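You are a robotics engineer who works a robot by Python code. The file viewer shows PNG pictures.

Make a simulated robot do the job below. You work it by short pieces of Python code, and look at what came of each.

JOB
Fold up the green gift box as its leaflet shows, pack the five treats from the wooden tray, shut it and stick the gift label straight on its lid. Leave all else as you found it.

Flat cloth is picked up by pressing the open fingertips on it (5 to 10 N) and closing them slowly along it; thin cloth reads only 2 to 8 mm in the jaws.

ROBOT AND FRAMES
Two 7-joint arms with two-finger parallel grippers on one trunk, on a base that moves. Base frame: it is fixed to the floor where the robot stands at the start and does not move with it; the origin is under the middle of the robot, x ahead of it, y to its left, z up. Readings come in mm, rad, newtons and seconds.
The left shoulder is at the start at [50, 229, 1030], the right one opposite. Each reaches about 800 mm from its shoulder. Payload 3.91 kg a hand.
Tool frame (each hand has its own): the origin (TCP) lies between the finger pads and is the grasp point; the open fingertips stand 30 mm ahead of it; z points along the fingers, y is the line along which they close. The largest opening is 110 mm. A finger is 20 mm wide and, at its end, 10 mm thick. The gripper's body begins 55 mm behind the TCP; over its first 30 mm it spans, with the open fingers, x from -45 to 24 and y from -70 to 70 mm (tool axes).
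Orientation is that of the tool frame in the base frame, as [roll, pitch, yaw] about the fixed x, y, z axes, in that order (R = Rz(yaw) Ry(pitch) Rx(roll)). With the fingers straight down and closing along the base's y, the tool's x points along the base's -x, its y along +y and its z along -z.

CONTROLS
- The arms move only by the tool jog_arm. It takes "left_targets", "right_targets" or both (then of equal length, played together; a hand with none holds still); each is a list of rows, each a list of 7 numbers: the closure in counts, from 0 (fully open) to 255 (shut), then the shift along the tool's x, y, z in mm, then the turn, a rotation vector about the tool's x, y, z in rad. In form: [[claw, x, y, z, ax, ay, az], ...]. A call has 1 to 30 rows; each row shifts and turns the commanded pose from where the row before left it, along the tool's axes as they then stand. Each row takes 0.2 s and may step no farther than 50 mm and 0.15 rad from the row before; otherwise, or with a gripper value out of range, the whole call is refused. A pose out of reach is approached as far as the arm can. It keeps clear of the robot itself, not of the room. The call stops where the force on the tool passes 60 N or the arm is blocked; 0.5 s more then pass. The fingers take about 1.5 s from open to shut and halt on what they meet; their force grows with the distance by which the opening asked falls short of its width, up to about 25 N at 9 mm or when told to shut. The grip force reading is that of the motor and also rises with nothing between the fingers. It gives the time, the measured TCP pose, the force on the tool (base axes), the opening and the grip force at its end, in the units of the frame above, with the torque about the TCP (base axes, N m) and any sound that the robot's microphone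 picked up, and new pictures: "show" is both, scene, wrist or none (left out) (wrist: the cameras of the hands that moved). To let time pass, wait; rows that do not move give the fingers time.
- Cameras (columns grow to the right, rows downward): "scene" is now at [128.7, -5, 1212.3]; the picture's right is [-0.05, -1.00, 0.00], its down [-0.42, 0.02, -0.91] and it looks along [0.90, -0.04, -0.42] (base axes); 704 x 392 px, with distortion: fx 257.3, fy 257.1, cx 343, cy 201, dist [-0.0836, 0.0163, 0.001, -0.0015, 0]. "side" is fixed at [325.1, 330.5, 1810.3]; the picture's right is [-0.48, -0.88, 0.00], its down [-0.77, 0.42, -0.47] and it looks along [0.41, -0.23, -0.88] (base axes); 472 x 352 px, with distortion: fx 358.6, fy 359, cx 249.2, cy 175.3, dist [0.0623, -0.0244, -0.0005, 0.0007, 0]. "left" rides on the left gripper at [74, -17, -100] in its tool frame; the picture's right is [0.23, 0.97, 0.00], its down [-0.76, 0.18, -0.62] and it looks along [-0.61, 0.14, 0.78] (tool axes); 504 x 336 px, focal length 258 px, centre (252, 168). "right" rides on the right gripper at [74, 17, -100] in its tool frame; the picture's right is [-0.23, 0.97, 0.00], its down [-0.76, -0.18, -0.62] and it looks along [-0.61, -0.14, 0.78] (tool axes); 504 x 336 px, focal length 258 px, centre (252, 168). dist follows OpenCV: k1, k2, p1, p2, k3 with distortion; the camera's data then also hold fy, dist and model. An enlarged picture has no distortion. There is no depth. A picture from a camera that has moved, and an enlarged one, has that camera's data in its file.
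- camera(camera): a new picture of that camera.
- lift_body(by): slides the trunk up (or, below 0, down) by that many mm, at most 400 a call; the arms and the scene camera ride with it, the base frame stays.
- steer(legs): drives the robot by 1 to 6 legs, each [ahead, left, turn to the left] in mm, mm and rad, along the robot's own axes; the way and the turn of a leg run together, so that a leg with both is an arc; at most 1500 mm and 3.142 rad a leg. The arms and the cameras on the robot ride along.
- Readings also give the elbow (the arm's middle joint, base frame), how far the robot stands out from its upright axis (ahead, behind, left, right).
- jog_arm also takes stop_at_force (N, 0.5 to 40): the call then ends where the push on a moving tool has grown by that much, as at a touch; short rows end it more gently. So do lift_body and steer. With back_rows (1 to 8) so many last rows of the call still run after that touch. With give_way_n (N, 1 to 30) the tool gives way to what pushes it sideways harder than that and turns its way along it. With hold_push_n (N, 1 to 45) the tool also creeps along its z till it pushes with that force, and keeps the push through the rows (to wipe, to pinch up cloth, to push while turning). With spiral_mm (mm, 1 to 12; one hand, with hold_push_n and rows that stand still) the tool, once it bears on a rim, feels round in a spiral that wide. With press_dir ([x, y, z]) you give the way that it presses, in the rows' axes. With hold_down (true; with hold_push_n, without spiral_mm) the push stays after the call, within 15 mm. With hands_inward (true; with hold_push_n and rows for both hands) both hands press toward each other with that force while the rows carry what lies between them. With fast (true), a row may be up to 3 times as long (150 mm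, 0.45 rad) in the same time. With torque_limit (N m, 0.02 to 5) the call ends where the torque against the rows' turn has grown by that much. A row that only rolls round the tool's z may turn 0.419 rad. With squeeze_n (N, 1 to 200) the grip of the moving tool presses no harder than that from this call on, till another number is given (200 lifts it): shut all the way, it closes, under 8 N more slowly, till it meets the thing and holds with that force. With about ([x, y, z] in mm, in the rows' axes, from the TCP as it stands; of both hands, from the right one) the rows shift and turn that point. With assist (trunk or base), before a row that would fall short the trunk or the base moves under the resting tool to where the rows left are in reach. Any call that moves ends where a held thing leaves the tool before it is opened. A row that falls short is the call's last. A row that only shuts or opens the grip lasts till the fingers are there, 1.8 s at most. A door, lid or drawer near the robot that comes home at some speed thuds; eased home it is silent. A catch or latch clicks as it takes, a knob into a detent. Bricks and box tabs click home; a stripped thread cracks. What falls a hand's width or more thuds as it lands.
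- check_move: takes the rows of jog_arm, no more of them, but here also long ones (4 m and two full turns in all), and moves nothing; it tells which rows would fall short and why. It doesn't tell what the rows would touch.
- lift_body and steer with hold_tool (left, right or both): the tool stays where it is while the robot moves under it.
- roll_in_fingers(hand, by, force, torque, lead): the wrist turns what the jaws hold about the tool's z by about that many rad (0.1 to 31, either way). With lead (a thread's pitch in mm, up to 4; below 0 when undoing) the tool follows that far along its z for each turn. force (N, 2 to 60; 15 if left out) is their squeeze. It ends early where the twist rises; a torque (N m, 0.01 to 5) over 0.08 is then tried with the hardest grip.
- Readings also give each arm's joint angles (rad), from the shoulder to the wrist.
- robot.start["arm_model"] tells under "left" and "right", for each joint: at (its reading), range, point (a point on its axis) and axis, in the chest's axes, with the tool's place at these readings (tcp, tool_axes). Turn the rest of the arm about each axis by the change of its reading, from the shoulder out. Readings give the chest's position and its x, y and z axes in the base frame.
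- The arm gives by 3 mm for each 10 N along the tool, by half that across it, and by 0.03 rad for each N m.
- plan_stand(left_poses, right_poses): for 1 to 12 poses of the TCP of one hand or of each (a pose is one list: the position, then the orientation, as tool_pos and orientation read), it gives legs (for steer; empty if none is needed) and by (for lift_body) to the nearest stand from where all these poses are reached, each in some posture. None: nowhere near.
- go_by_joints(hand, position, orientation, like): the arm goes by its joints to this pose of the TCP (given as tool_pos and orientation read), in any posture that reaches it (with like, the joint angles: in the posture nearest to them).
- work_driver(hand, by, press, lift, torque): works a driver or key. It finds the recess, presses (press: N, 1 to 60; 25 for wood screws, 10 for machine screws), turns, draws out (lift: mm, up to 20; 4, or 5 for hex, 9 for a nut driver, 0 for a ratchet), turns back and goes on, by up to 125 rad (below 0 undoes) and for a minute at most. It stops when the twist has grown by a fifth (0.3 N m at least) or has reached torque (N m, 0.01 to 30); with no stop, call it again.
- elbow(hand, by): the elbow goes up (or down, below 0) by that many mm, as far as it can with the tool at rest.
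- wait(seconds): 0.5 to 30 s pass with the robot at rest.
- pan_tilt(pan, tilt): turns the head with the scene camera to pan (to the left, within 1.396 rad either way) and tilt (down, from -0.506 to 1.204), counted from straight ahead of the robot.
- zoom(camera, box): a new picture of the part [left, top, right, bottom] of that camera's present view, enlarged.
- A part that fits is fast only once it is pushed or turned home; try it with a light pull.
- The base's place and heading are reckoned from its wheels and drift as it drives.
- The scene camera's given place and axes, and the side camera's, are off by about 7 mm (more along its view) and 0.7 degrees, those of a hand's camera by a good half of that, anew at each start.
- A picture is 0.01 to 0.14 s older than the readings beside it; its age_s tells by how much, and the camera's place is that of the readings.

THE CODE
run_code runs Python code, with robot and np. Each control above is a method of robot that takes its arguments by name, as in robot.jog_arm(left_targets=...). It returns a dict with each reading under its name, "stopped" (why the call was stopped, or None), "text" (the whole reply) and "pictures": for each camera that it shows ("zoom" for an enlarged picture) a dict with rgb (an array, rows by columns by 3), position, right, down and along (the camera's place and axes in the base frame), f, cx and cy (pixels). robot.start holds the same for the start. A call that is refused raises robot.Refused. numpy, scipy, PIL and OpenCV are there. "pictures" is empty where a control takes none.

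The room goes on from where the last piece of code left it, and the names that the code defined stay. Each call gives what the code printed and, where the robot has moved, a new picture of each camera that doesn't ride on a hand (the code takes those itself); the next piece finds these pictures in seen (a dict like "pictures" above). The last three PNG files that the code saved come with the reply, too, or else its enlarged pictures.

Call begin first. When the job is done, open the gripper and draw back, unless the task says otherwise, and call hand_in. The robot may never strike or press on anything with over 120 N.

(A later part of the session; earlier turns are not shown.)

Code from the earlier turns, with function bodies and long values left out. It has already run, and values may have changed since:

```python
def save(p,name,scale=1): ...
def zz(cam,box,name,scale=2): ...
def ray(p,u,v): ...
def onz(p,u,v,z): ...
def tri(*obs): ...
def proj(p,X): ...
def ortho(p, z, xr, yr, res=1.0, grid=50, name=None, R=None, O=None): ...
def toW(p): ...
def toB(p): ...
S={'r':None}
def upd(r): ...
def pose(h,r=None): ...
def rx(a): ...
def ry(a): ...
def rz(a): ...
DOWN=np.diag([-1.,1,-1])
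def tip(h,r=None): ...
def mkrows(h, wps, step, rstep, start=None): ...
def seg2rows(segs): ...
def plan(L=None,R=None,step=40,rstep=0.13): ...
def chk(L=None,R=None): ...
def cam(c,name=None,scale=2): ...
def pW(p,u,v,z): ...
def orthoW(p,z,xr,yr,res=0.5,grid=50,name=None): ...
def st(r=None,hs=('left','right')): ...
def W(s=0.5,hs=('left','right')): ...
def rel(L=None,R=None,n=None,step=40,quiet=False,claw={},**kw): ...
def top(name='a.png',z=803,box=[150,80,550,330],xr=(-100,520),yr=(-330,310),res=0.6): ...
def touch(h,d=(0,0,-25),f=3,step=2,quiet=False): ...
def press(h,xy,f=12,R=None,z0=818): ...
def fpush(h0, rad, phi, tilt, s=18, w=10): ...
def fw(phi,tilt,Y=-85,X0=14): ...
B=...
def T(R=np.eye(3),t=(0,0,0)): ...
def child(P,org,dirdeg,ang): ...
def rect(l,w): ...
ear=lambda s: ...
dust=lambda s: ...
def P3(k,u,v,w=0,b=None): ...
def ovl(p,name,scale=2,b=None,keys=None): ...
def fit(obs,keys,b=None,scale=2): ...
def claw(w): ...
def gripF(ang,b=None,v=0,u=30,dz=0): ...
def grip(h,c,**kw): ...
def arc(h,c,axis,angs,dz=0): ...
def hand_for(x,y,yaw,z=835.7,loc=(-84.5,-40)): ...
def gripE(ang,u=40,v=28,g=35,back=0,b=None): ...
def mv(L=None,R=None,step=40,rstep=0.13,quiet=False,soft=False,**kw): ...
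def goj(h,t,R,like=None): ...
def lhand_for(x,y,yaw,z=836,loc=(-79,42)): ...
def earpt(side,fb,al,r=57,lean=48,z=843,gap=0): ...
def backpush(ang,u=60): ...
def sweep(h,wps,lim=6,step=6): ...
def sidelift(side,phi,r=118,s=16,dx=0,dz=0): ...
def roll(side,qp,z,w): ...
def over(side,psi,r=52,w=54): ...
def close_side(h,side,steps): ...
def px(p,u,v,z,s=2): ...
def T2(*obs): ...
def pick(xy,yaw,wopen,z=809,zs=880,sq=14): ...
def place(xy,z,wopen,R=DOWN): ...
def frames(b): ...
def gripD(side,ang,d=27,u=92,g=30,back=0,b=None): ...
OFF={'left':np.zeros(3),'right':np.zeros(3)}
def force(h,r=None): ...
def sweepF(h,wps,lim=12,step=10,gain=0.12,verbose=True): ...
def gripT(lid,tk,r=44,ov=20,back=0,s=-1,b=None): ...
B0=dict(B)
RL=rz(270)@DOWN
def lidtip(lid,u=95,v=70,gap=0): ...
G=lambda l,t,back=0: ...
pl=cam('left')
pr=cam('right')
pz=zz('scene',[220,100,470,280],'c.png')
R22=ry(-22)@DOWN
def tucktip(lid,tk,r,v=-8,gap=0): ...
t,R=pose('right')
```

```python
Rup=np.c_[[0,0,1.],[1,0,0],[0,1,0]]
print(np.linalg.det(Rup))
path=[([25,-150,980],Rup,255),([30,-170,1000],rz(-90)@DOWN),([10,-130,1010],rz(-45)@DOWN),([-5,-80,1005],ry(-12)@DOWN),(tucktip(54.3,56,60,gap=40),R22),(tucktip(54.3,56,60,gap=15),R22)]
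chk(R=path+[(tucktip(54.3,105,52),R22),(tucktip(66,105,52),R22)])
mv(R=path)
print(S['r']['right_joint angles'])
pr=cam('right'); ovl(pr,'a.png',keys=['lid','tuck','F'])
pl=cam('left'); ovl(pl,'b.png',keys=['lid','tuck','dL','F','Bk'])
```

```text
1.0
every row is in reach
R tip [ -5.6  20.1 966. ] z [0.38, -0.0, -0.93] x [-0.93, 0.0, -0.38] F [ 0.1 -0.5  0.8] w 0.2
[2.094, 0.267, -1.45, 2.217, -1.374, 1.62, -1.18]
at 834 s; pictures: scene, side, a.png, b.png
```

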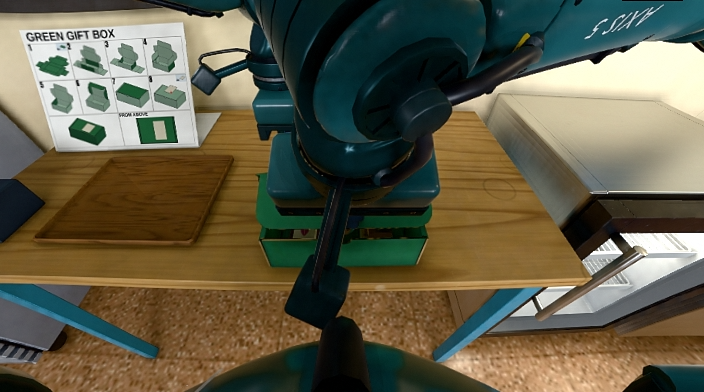

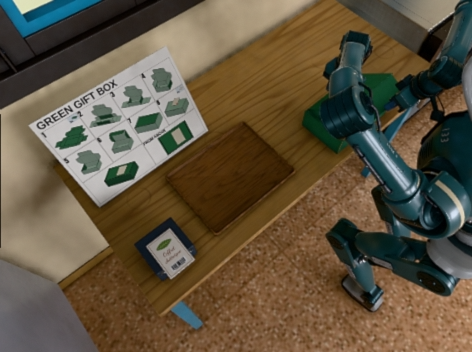

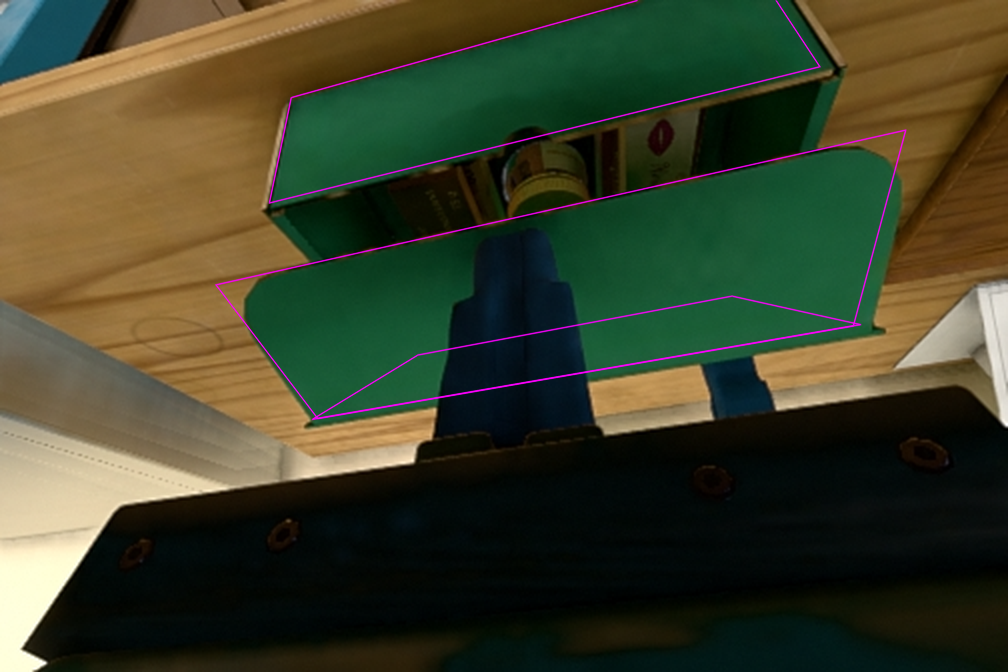

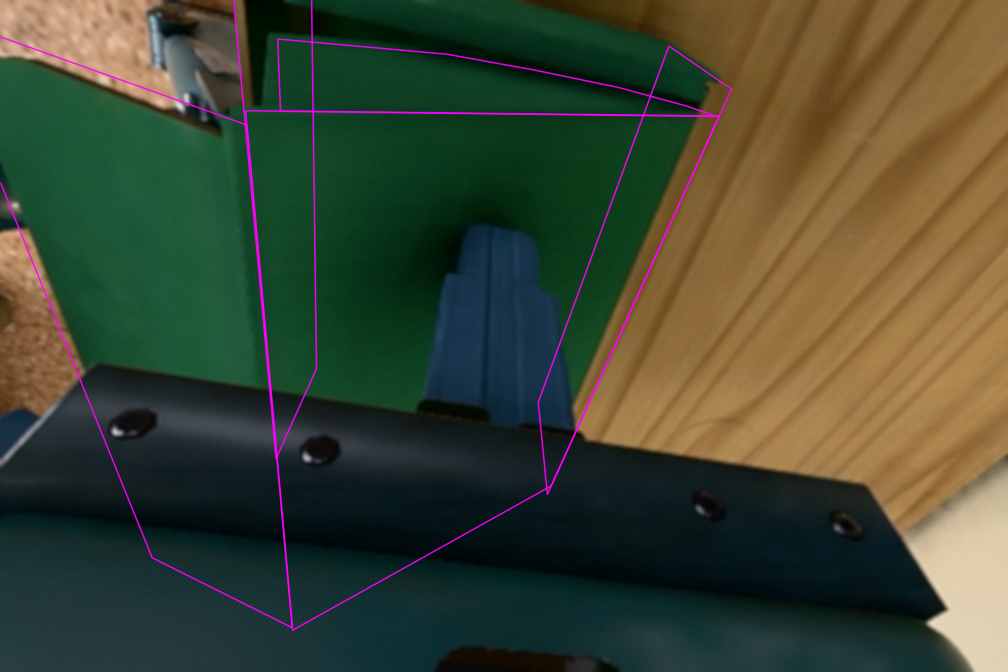

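```python
wp=[(56,58),(66,57),(76,55),(86,54),(95,53),(104,52)]
ok=sweep('right',[(tucktip(54.3,a,r),R22) for a,r in wp],lim=6,step=6)
st()
b=dict(B); b['tuck']=104
pr=cam('right'); ovl(pr,'a.png',b=b,keys=['lid','tuck','F'])
pl=cam('left'); ovl(pl,'b.png',b=b,keys=['lid','tuck','dL','F','Bk']); save(pl,'c.png',2)
```

```text
[  0.2  20.5 951.6] F [-0.2 -0.1 -0.2] []
[  4.4  19.2 943.9] F [-1.1 -0.1  0.2] []
[ 12.   17.9 935.6] F [-1.8  0.4 -0.4] []
[ 21.   17.8 930. ] F [-2.8 -1.3  0.4] []
[ 25.9  21.3 925.9] F [-2.9 -2.   1.3] []
[ 35.1  20.1 921.7] F [-3.8  0.6  1.4] []
L tip [118.  100.4 937.7] z [0.01, -0.0, -1.0] x [0.0, 1.0, 0.0] F [ 1.  -0.4  1.6] w 0.0
R tip [ 35.1  20.1 921.7] z [0.38, 0.0, -0.93] x [-0.93, -0.0, -0.38] F [-3.8  0.6  1.4] w 0.2
at 839 s; pictures: scene, side, a.png, b.png, c.png
```

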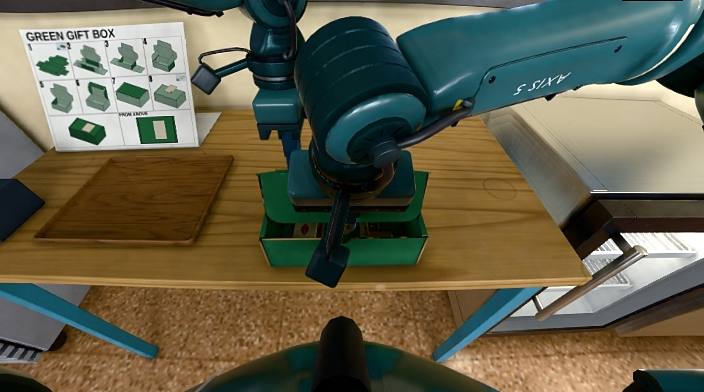

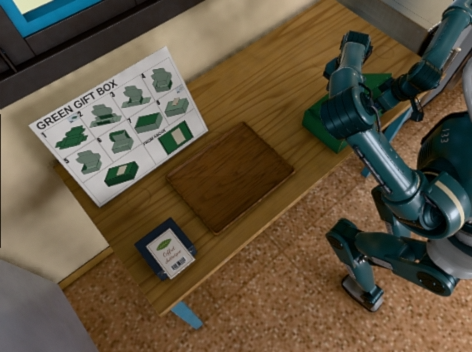

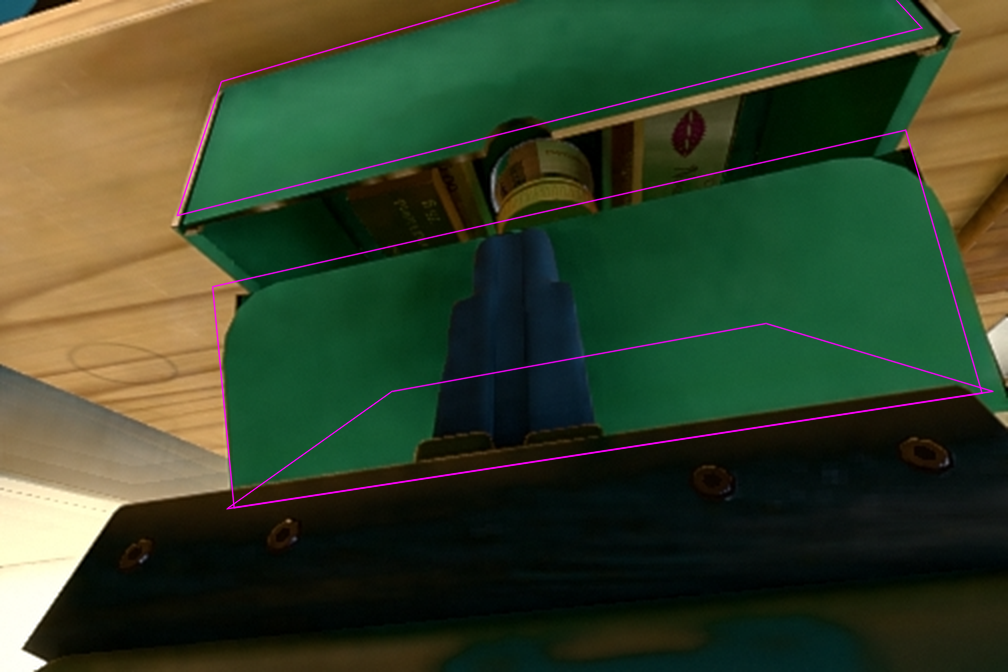

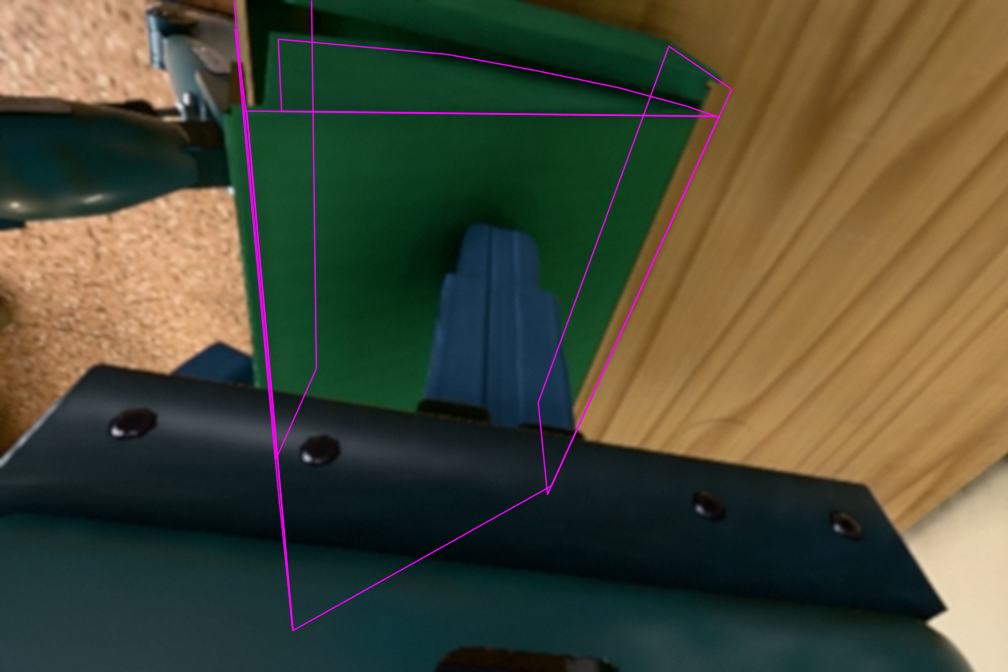

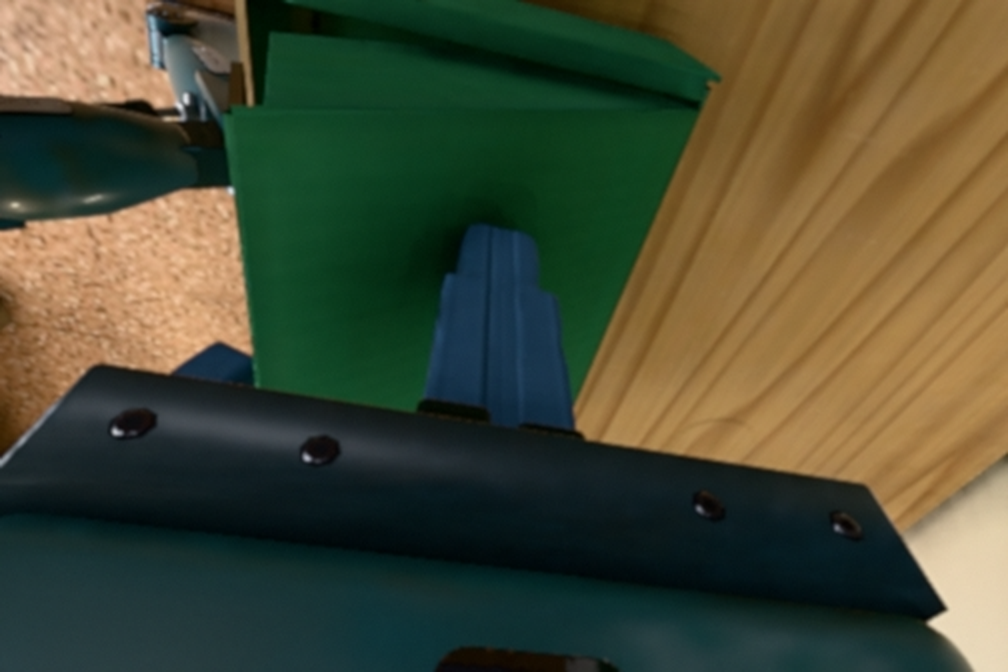

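```python
def both(l,tk=104,r=52):
    mv(L=[(lidtip(l+2,gap=1.5),RL)],R=[(tucktip(l,tk,r),R22)],step=4,quiet=True)
    print(l,tip('left'),force('left'),tip('right'),force('right'))
for l in (57.5,60.5): both(l)
b=dict(B); b['tuck']=104; b['lid']=60.5
pr=cam('right'); ovl(pr,'a.png',b=b,keys=['lid','tuck','F'])
pl=cam('left'); ovl(pl,'b.png',b=b,keys=['lid','tuck','dL','F','Bk']); zz('left',[60,0,200,100],'c.png')
```

```text
57.5 [115.8  98.3 932.9] [1.  1.8 1.5] [ 31.5  22.  914.9] [-3.6 -0.   1. ]
60.5 [114.2  98.2 928.8] [ 1.6 -0.5  0.8] [ 30.4  17.1 905.7] [-2.  -1.   0.9]
at 841 s; pictures: scene, side, a.png, b.png, c.png
```

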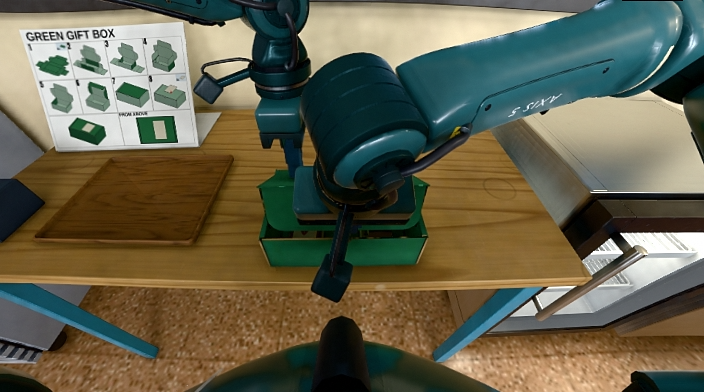

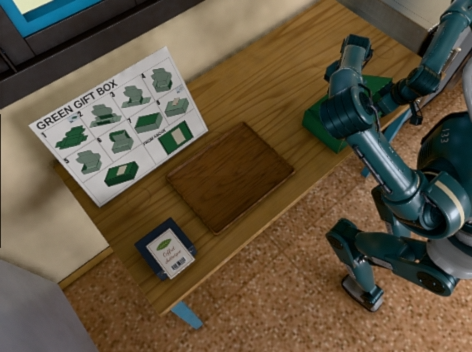

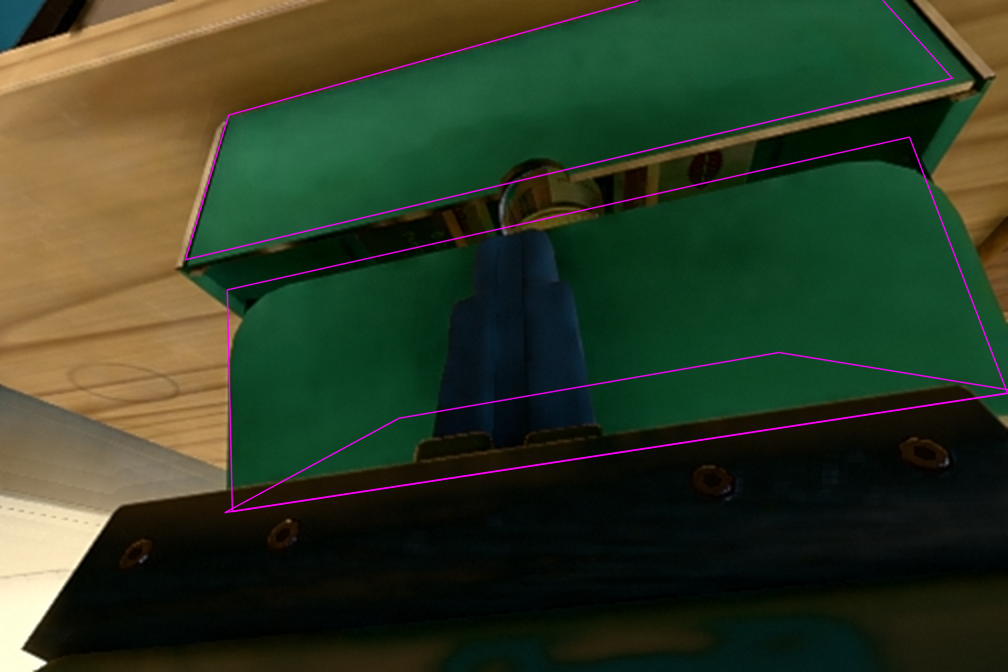

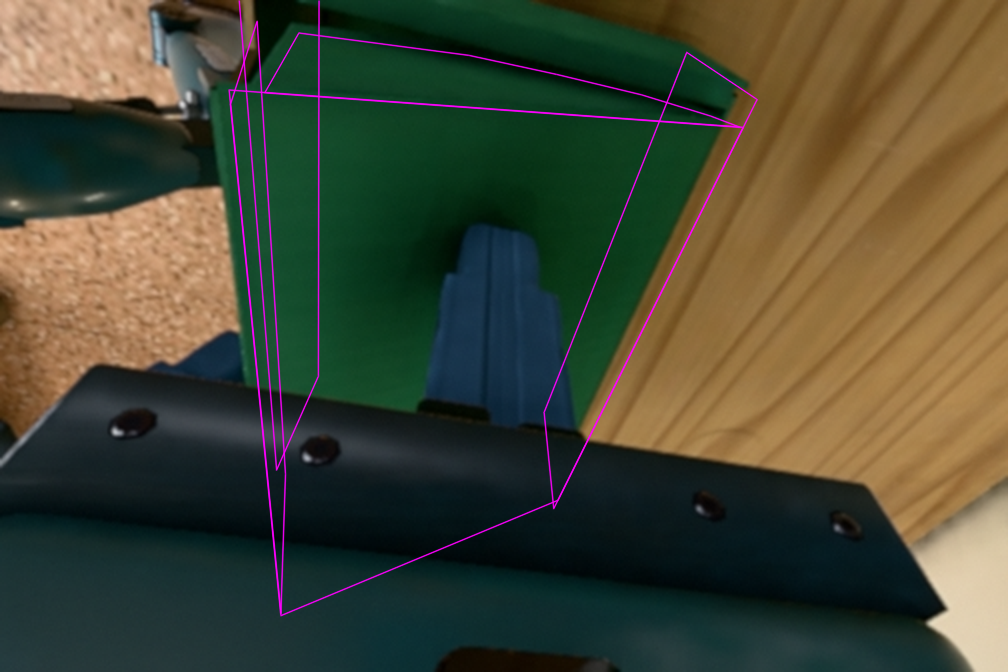

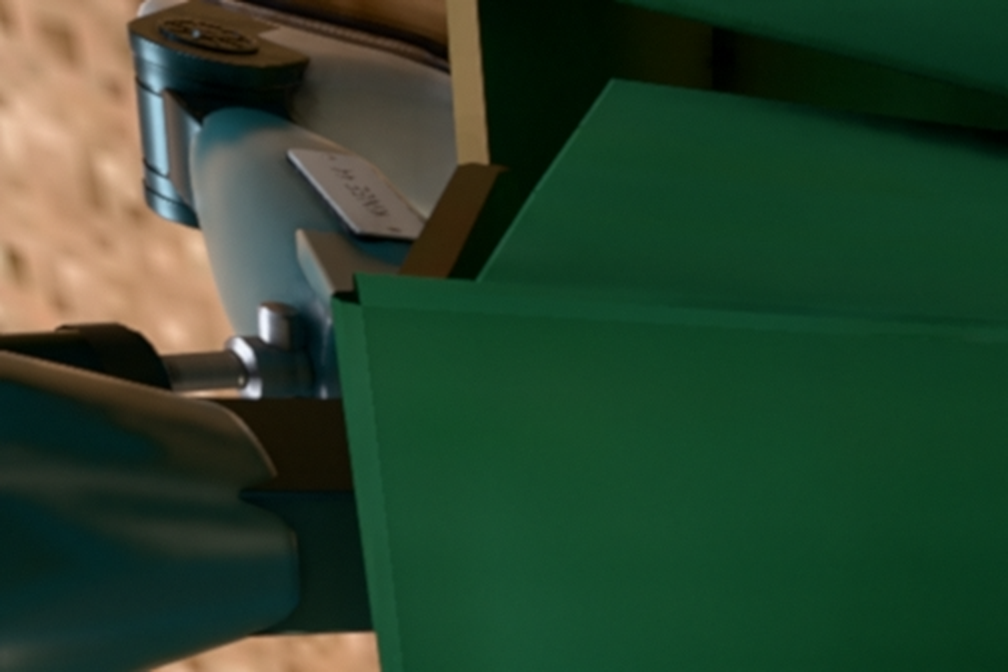

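```python
for l in (63,65.5): both(l,104.5)
pr=cam('right','a.png'); zz('left',[60,0,200,100],'b.png'); zz('scene',[240,160,450,280],'c.png')
```

```text
63 [110.4  97.9 925.6] [ 2.2 -0.1  0.4] [ 28.9  21.3 899.1] [-3.  -0.6  1.4]
65.5 [108.5  99.6 922.9] [-0.3 -0.   2.1] [ 29.3  19.1 894.3] [-2.8  0.6  0.4]
at 843 s; pictures: scene, side, a.png, b.png, c.png
```

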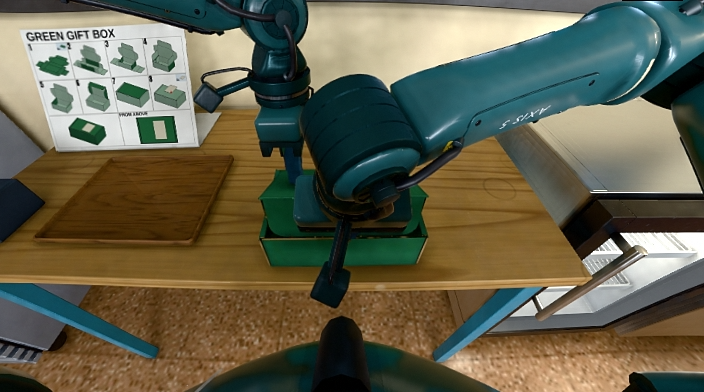

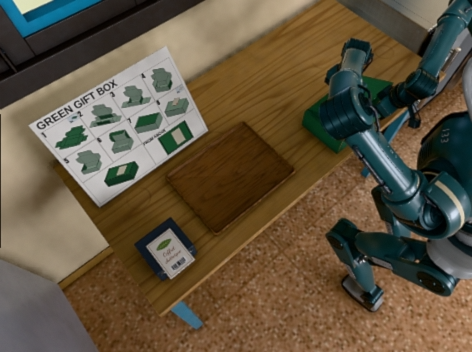

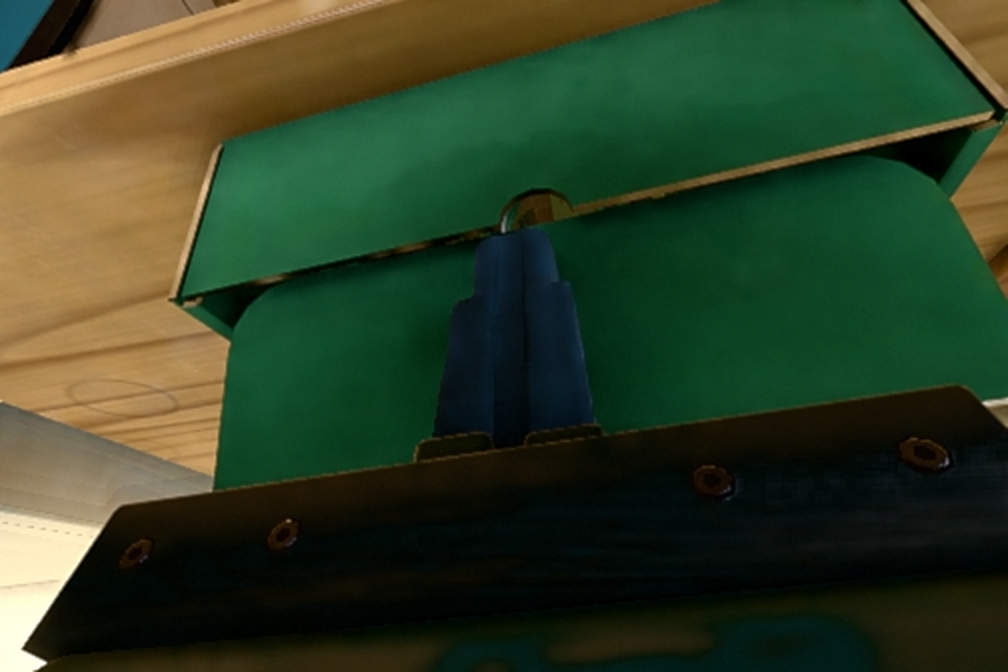

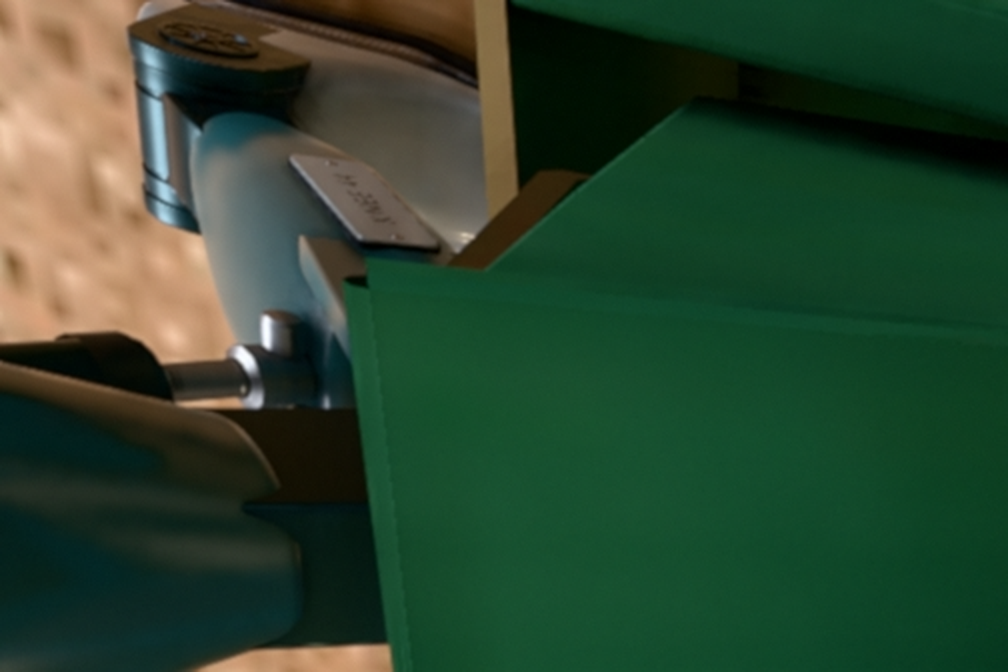

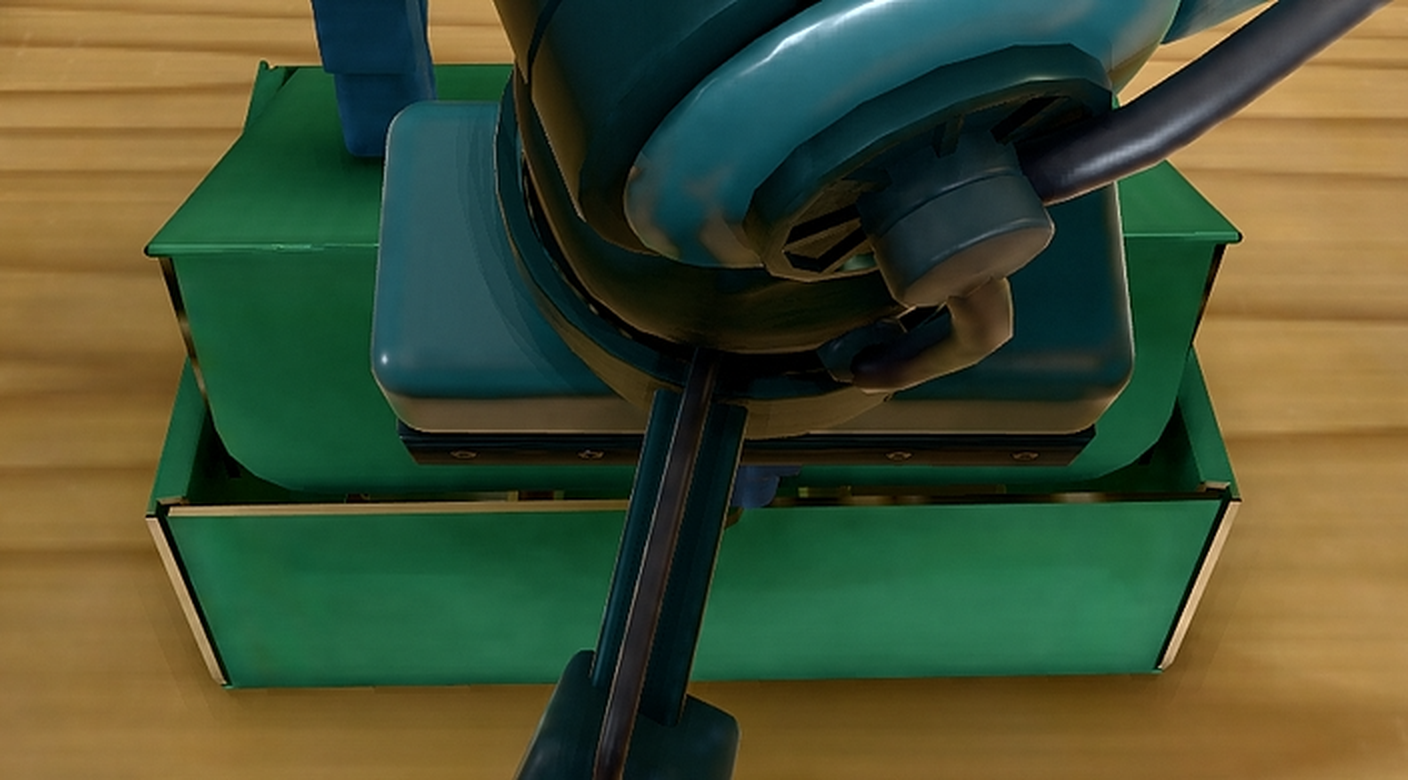

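```python
both(67.5,103,50)
mv(L=[(lidtip(73,gap=1.5),RL)],step=3)
rel(R=[-12,0,4],n=4); rel(R=[-25,0,25],n=2)
pr=cam('right','a.png'); zz('left',[40,0,240,140],'b.png')
```

```text
67.5 [108.3  97.9 917.1] [0.5 1.  0.9] [ 28.3  19.9 888.3] [-2.6 -0.3 -0.2]
L tip [104.9  99.2 912.8] z [0.0, -0.0, -1.0] x [0.01, 1.0, -0.0] F [ 1.1 -2.   1.3] w 0.0
R tip [ 16.9  18.8 891.3] z [0.38, -0.0, -0.92] x [-0.92, -0.0, -0.38] F [-0.6 -0.3  0.3] w 0.2
R tip [ -8.1  19.5 919.2] z [0.38, -0.0, -0.92] x [-0.92, 0.0, -0.38] F [ 0.3 -1.1  0.6] w 0.2
at 846 s; pictures: scene, side, a.png, b.png
```

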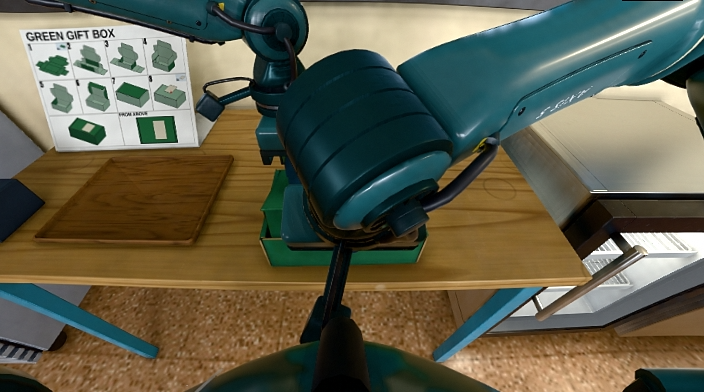

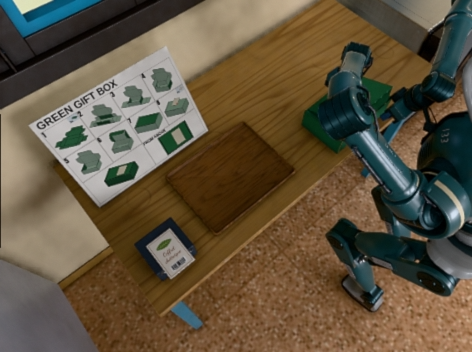

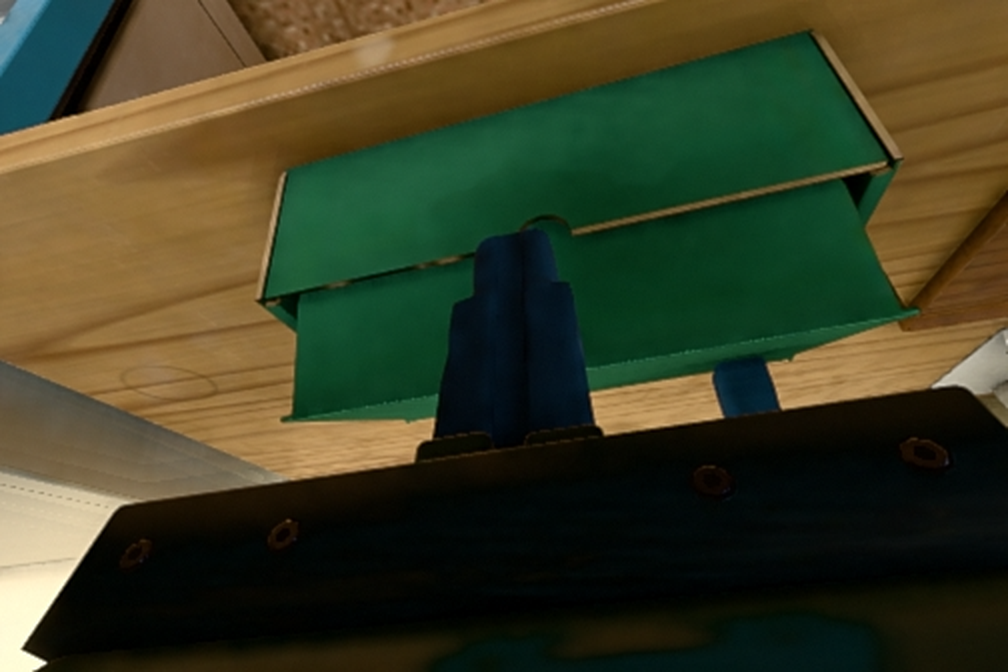

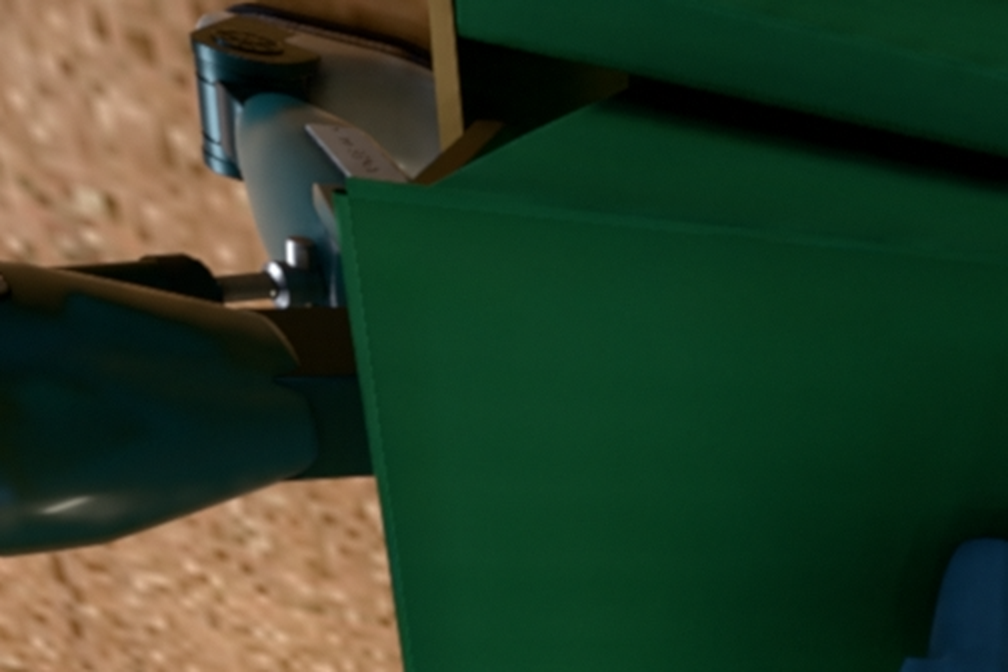

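```python
mv(R=[([-10,-120,970],R22),([20,-230,1000],rz(-45)@DOWN)])
ok=sweep('left',[(lidtip(l,gap=0),RL) for l in (77,80,83,86,88)],lim=6,step=3)
pl=cam('left','a.png'); pz=zz('scene',[240,150,450,280],'b.png')
```

```text
R tip [  20.6 -229.1  998.5] z [0.0, -0.0, -1.0] x [-0.71, 0.71, -0.0] F [ 0.6 -0.9 -0.1] w 0.2
[103.9 100.1 905.7] F [-0.9 -0.2  1.9] []
[101.8  96.8 898.9] F [-0.4  1.8  1.4] []
[101.   97.6 896.3] F [-0.7 -1.   1.6] []
[101.2  98.4 889.7] F [-0.7  0.2  3.5] []
[ 99.6  99.3 888.6] F [-0.9 -0.3  2. ] []
at 854 s; pictures: scene, side, a.png, b.png
```

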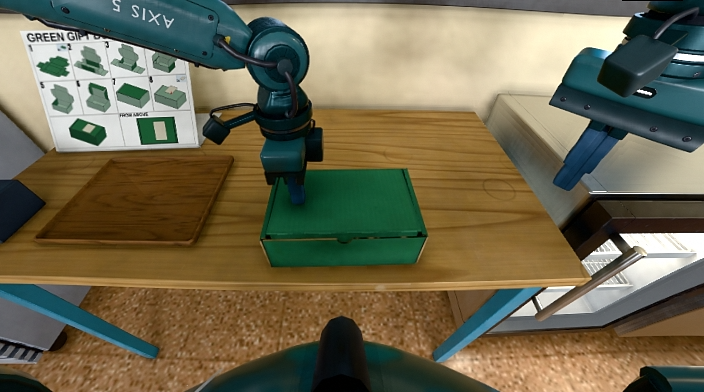

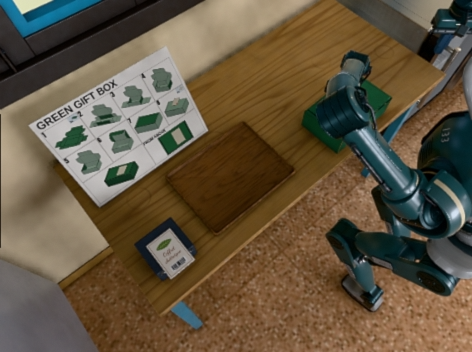

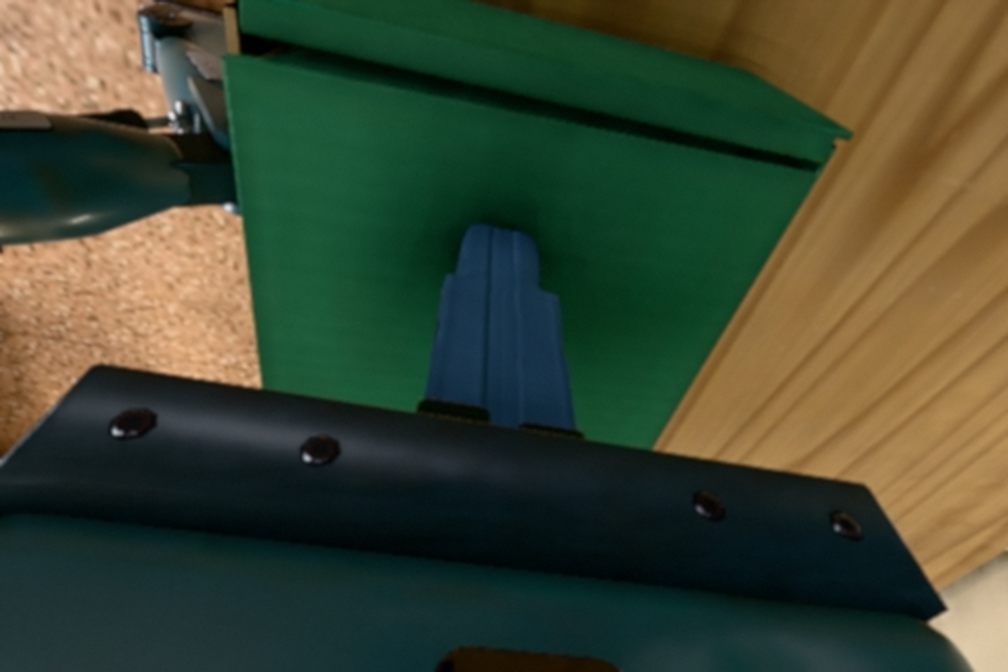

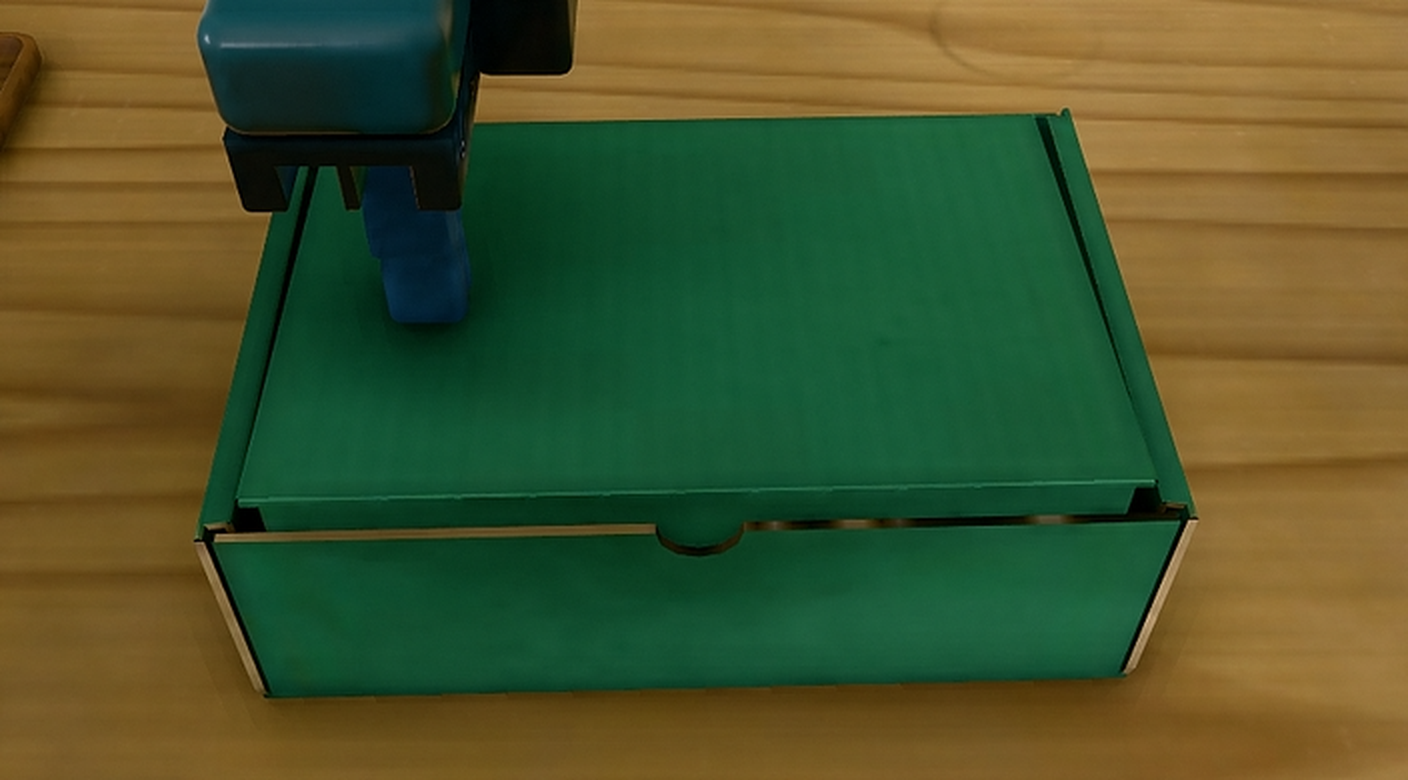

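```python
rel(L=[0,0,35],n=4)
pz=zz('scene',[240,150,450,280],'a.png')
mv(L=[([55,28,925],RL),([55,28,896],RL)],step=20)
for i in range(9):
    rel(L=[0,0,-2],n=1,quiet=True); F=force('left'); print(tip('left'),F,[l[:80] for l in S['r']['text'].split('\n') if 'sound' in l or 'click' in l or 'heard' in l])
    if F[2]>6: break
pz=zz('scene',[240,150,450,280],'b.png')
```

```text
L tip [102.   98.8 921.1] z [0.01, -0.0, -1.0] x [-0.01, 1.0, -0.0] F [ 0.8 -0.5  0.5] w 0.0
L tip [ 54.1  28.1 896.6] z [-0.0, -0.0, -1.0] x [0.0, 1.0, -0.0] F [0.4 0.5 0.4] w 0.0
[ 53.5  28.4 894.2] [ 0.5 -0.8  0.2] []
[ 53.7  28.7 891.2] [0.3 0.4 0.5] []
[ 54.4  27.9 889.5] [-0.2 -0.7  1.4] []
[ 53.2  28.2 887.3] [-0.3  0.8  1.7] []
[ 54.3  28.2 886.7] [-0.3 -0.5  1.5] []
[ 54.1  28.4 885.1] [-0.8 -0.7  0.6] []
[ 54.1  28.2 881.9] [-0.3 -0.5  1.1] []
[ 54.5  28.1 880.5] [1.  0.6 0.5] []
[ 54.9  29.4 878.7] [-0.1 -0.2  0.6] []
at 862 s; pictures: scene, side, a.png, b.png
```

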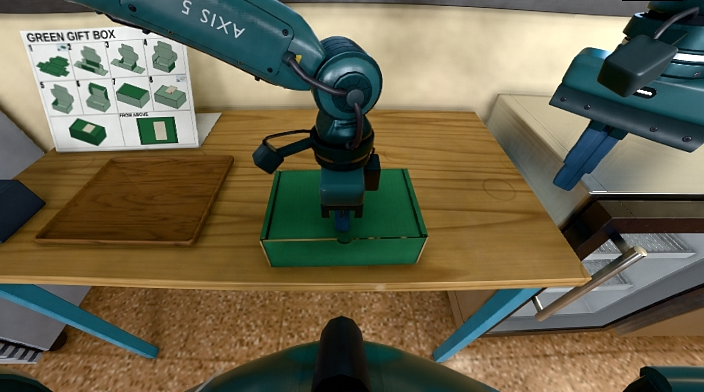

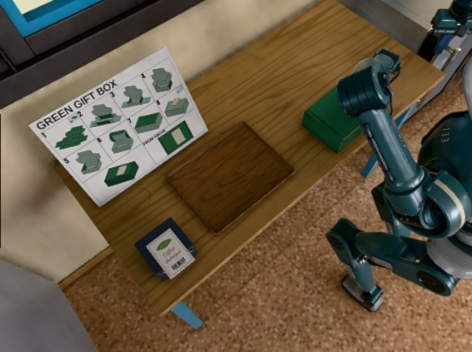

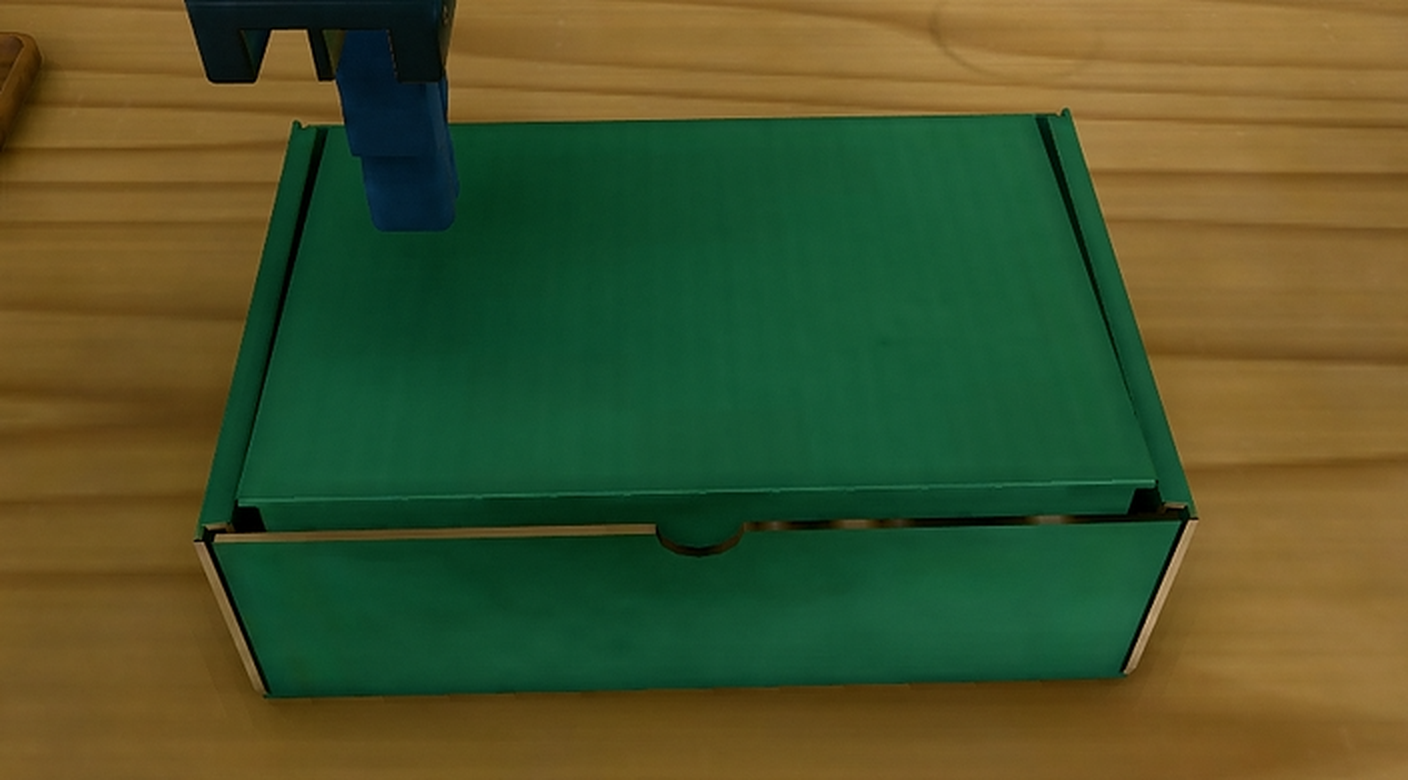

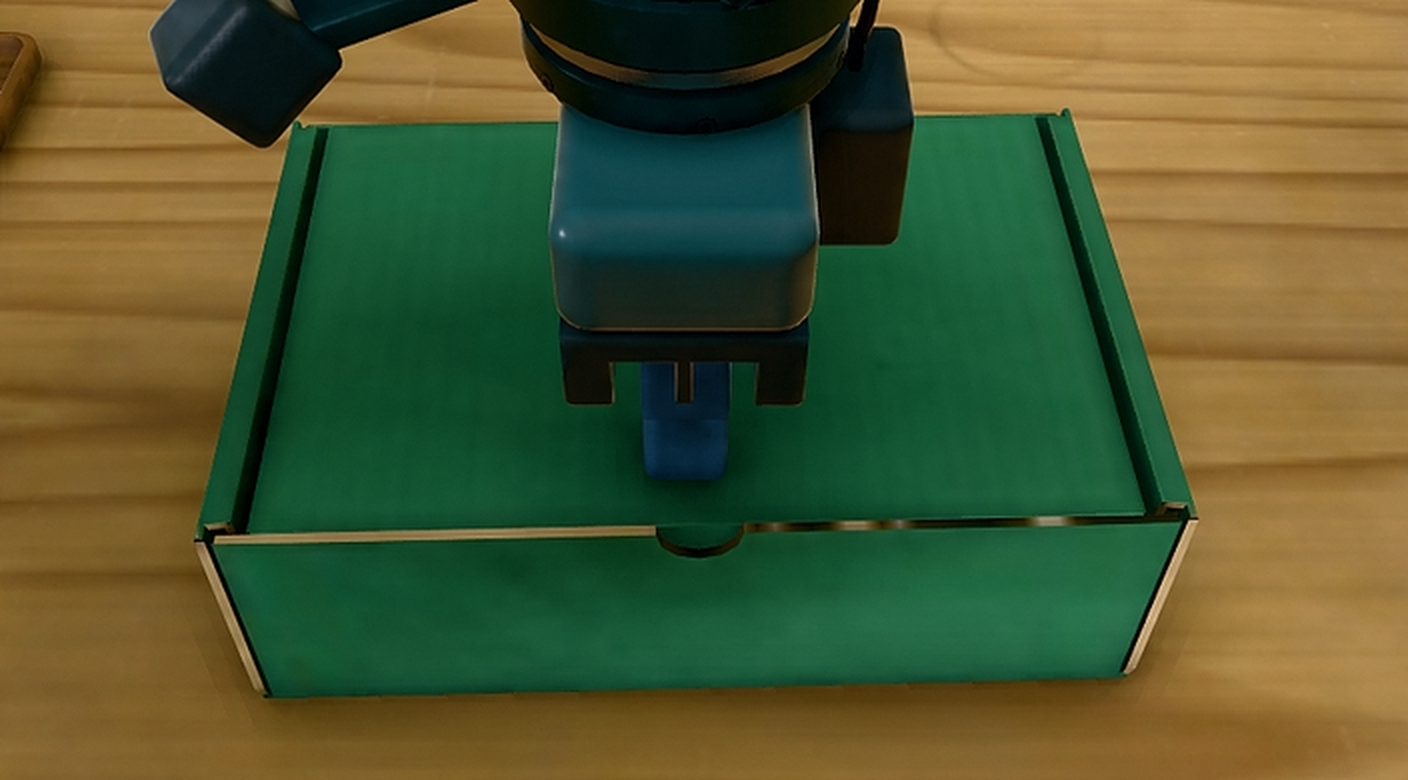

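```python
for i in range(6):
    rel(L=[0,0,-1.2],n=1,quiet=True); F=force('left'); print(tip('left'),F,[l[:80] for l in S['r']['text'].split('\n') if 'sound' in l or 'click' in l or 'heard' in l])
    if F[2]>4: break
W(0.5,('left',))
rel(L=[0,0,60],n=4)
mv(L=[([90,260,1000],rz(180)@DOWN),([90,300,1000],rz(90)@DOWN)])
W(2,('left',))
pz=zz('scene',[240,150,450,280],'a.png')
```

```text
[ 55.   28.1 876.1] [ 0.6 -0.7  0.6] []
[ 55.   28.1 876.1] [-0.1  0.5  2.2] []
[ 55.   28.2 876. ] [-0.4  1.3  7.6] []
L tip [ 55.   28.2 876. ] z [0.0, -0.0, -1.0] x [0.0, 1.0, 0.0] F [-0.8  1.2  6.8] w 0.0
L tip [ 53.7  27.6 933. ] z [-0.0, 0.0, -1.0] x [0.0, 1.0, -0.0] F [-0.1 -0.2 -1.4] w 0.0
L tip [  90.2  300.4 1001.4] z [-0.01, -0.0, -1.0] x [-0.0, -1.0, 0.0] F [ 0.4 -0.1  0.3] w 0.0
L tip [  90.2  300.  1001.3] z [-0.01, -0.0, -1.0] x [0.0, -1.0, 0.0] F [ 0.4 -0.1  0.9] w 0.0
at 873 s; pictures: scene, side, a.png
```

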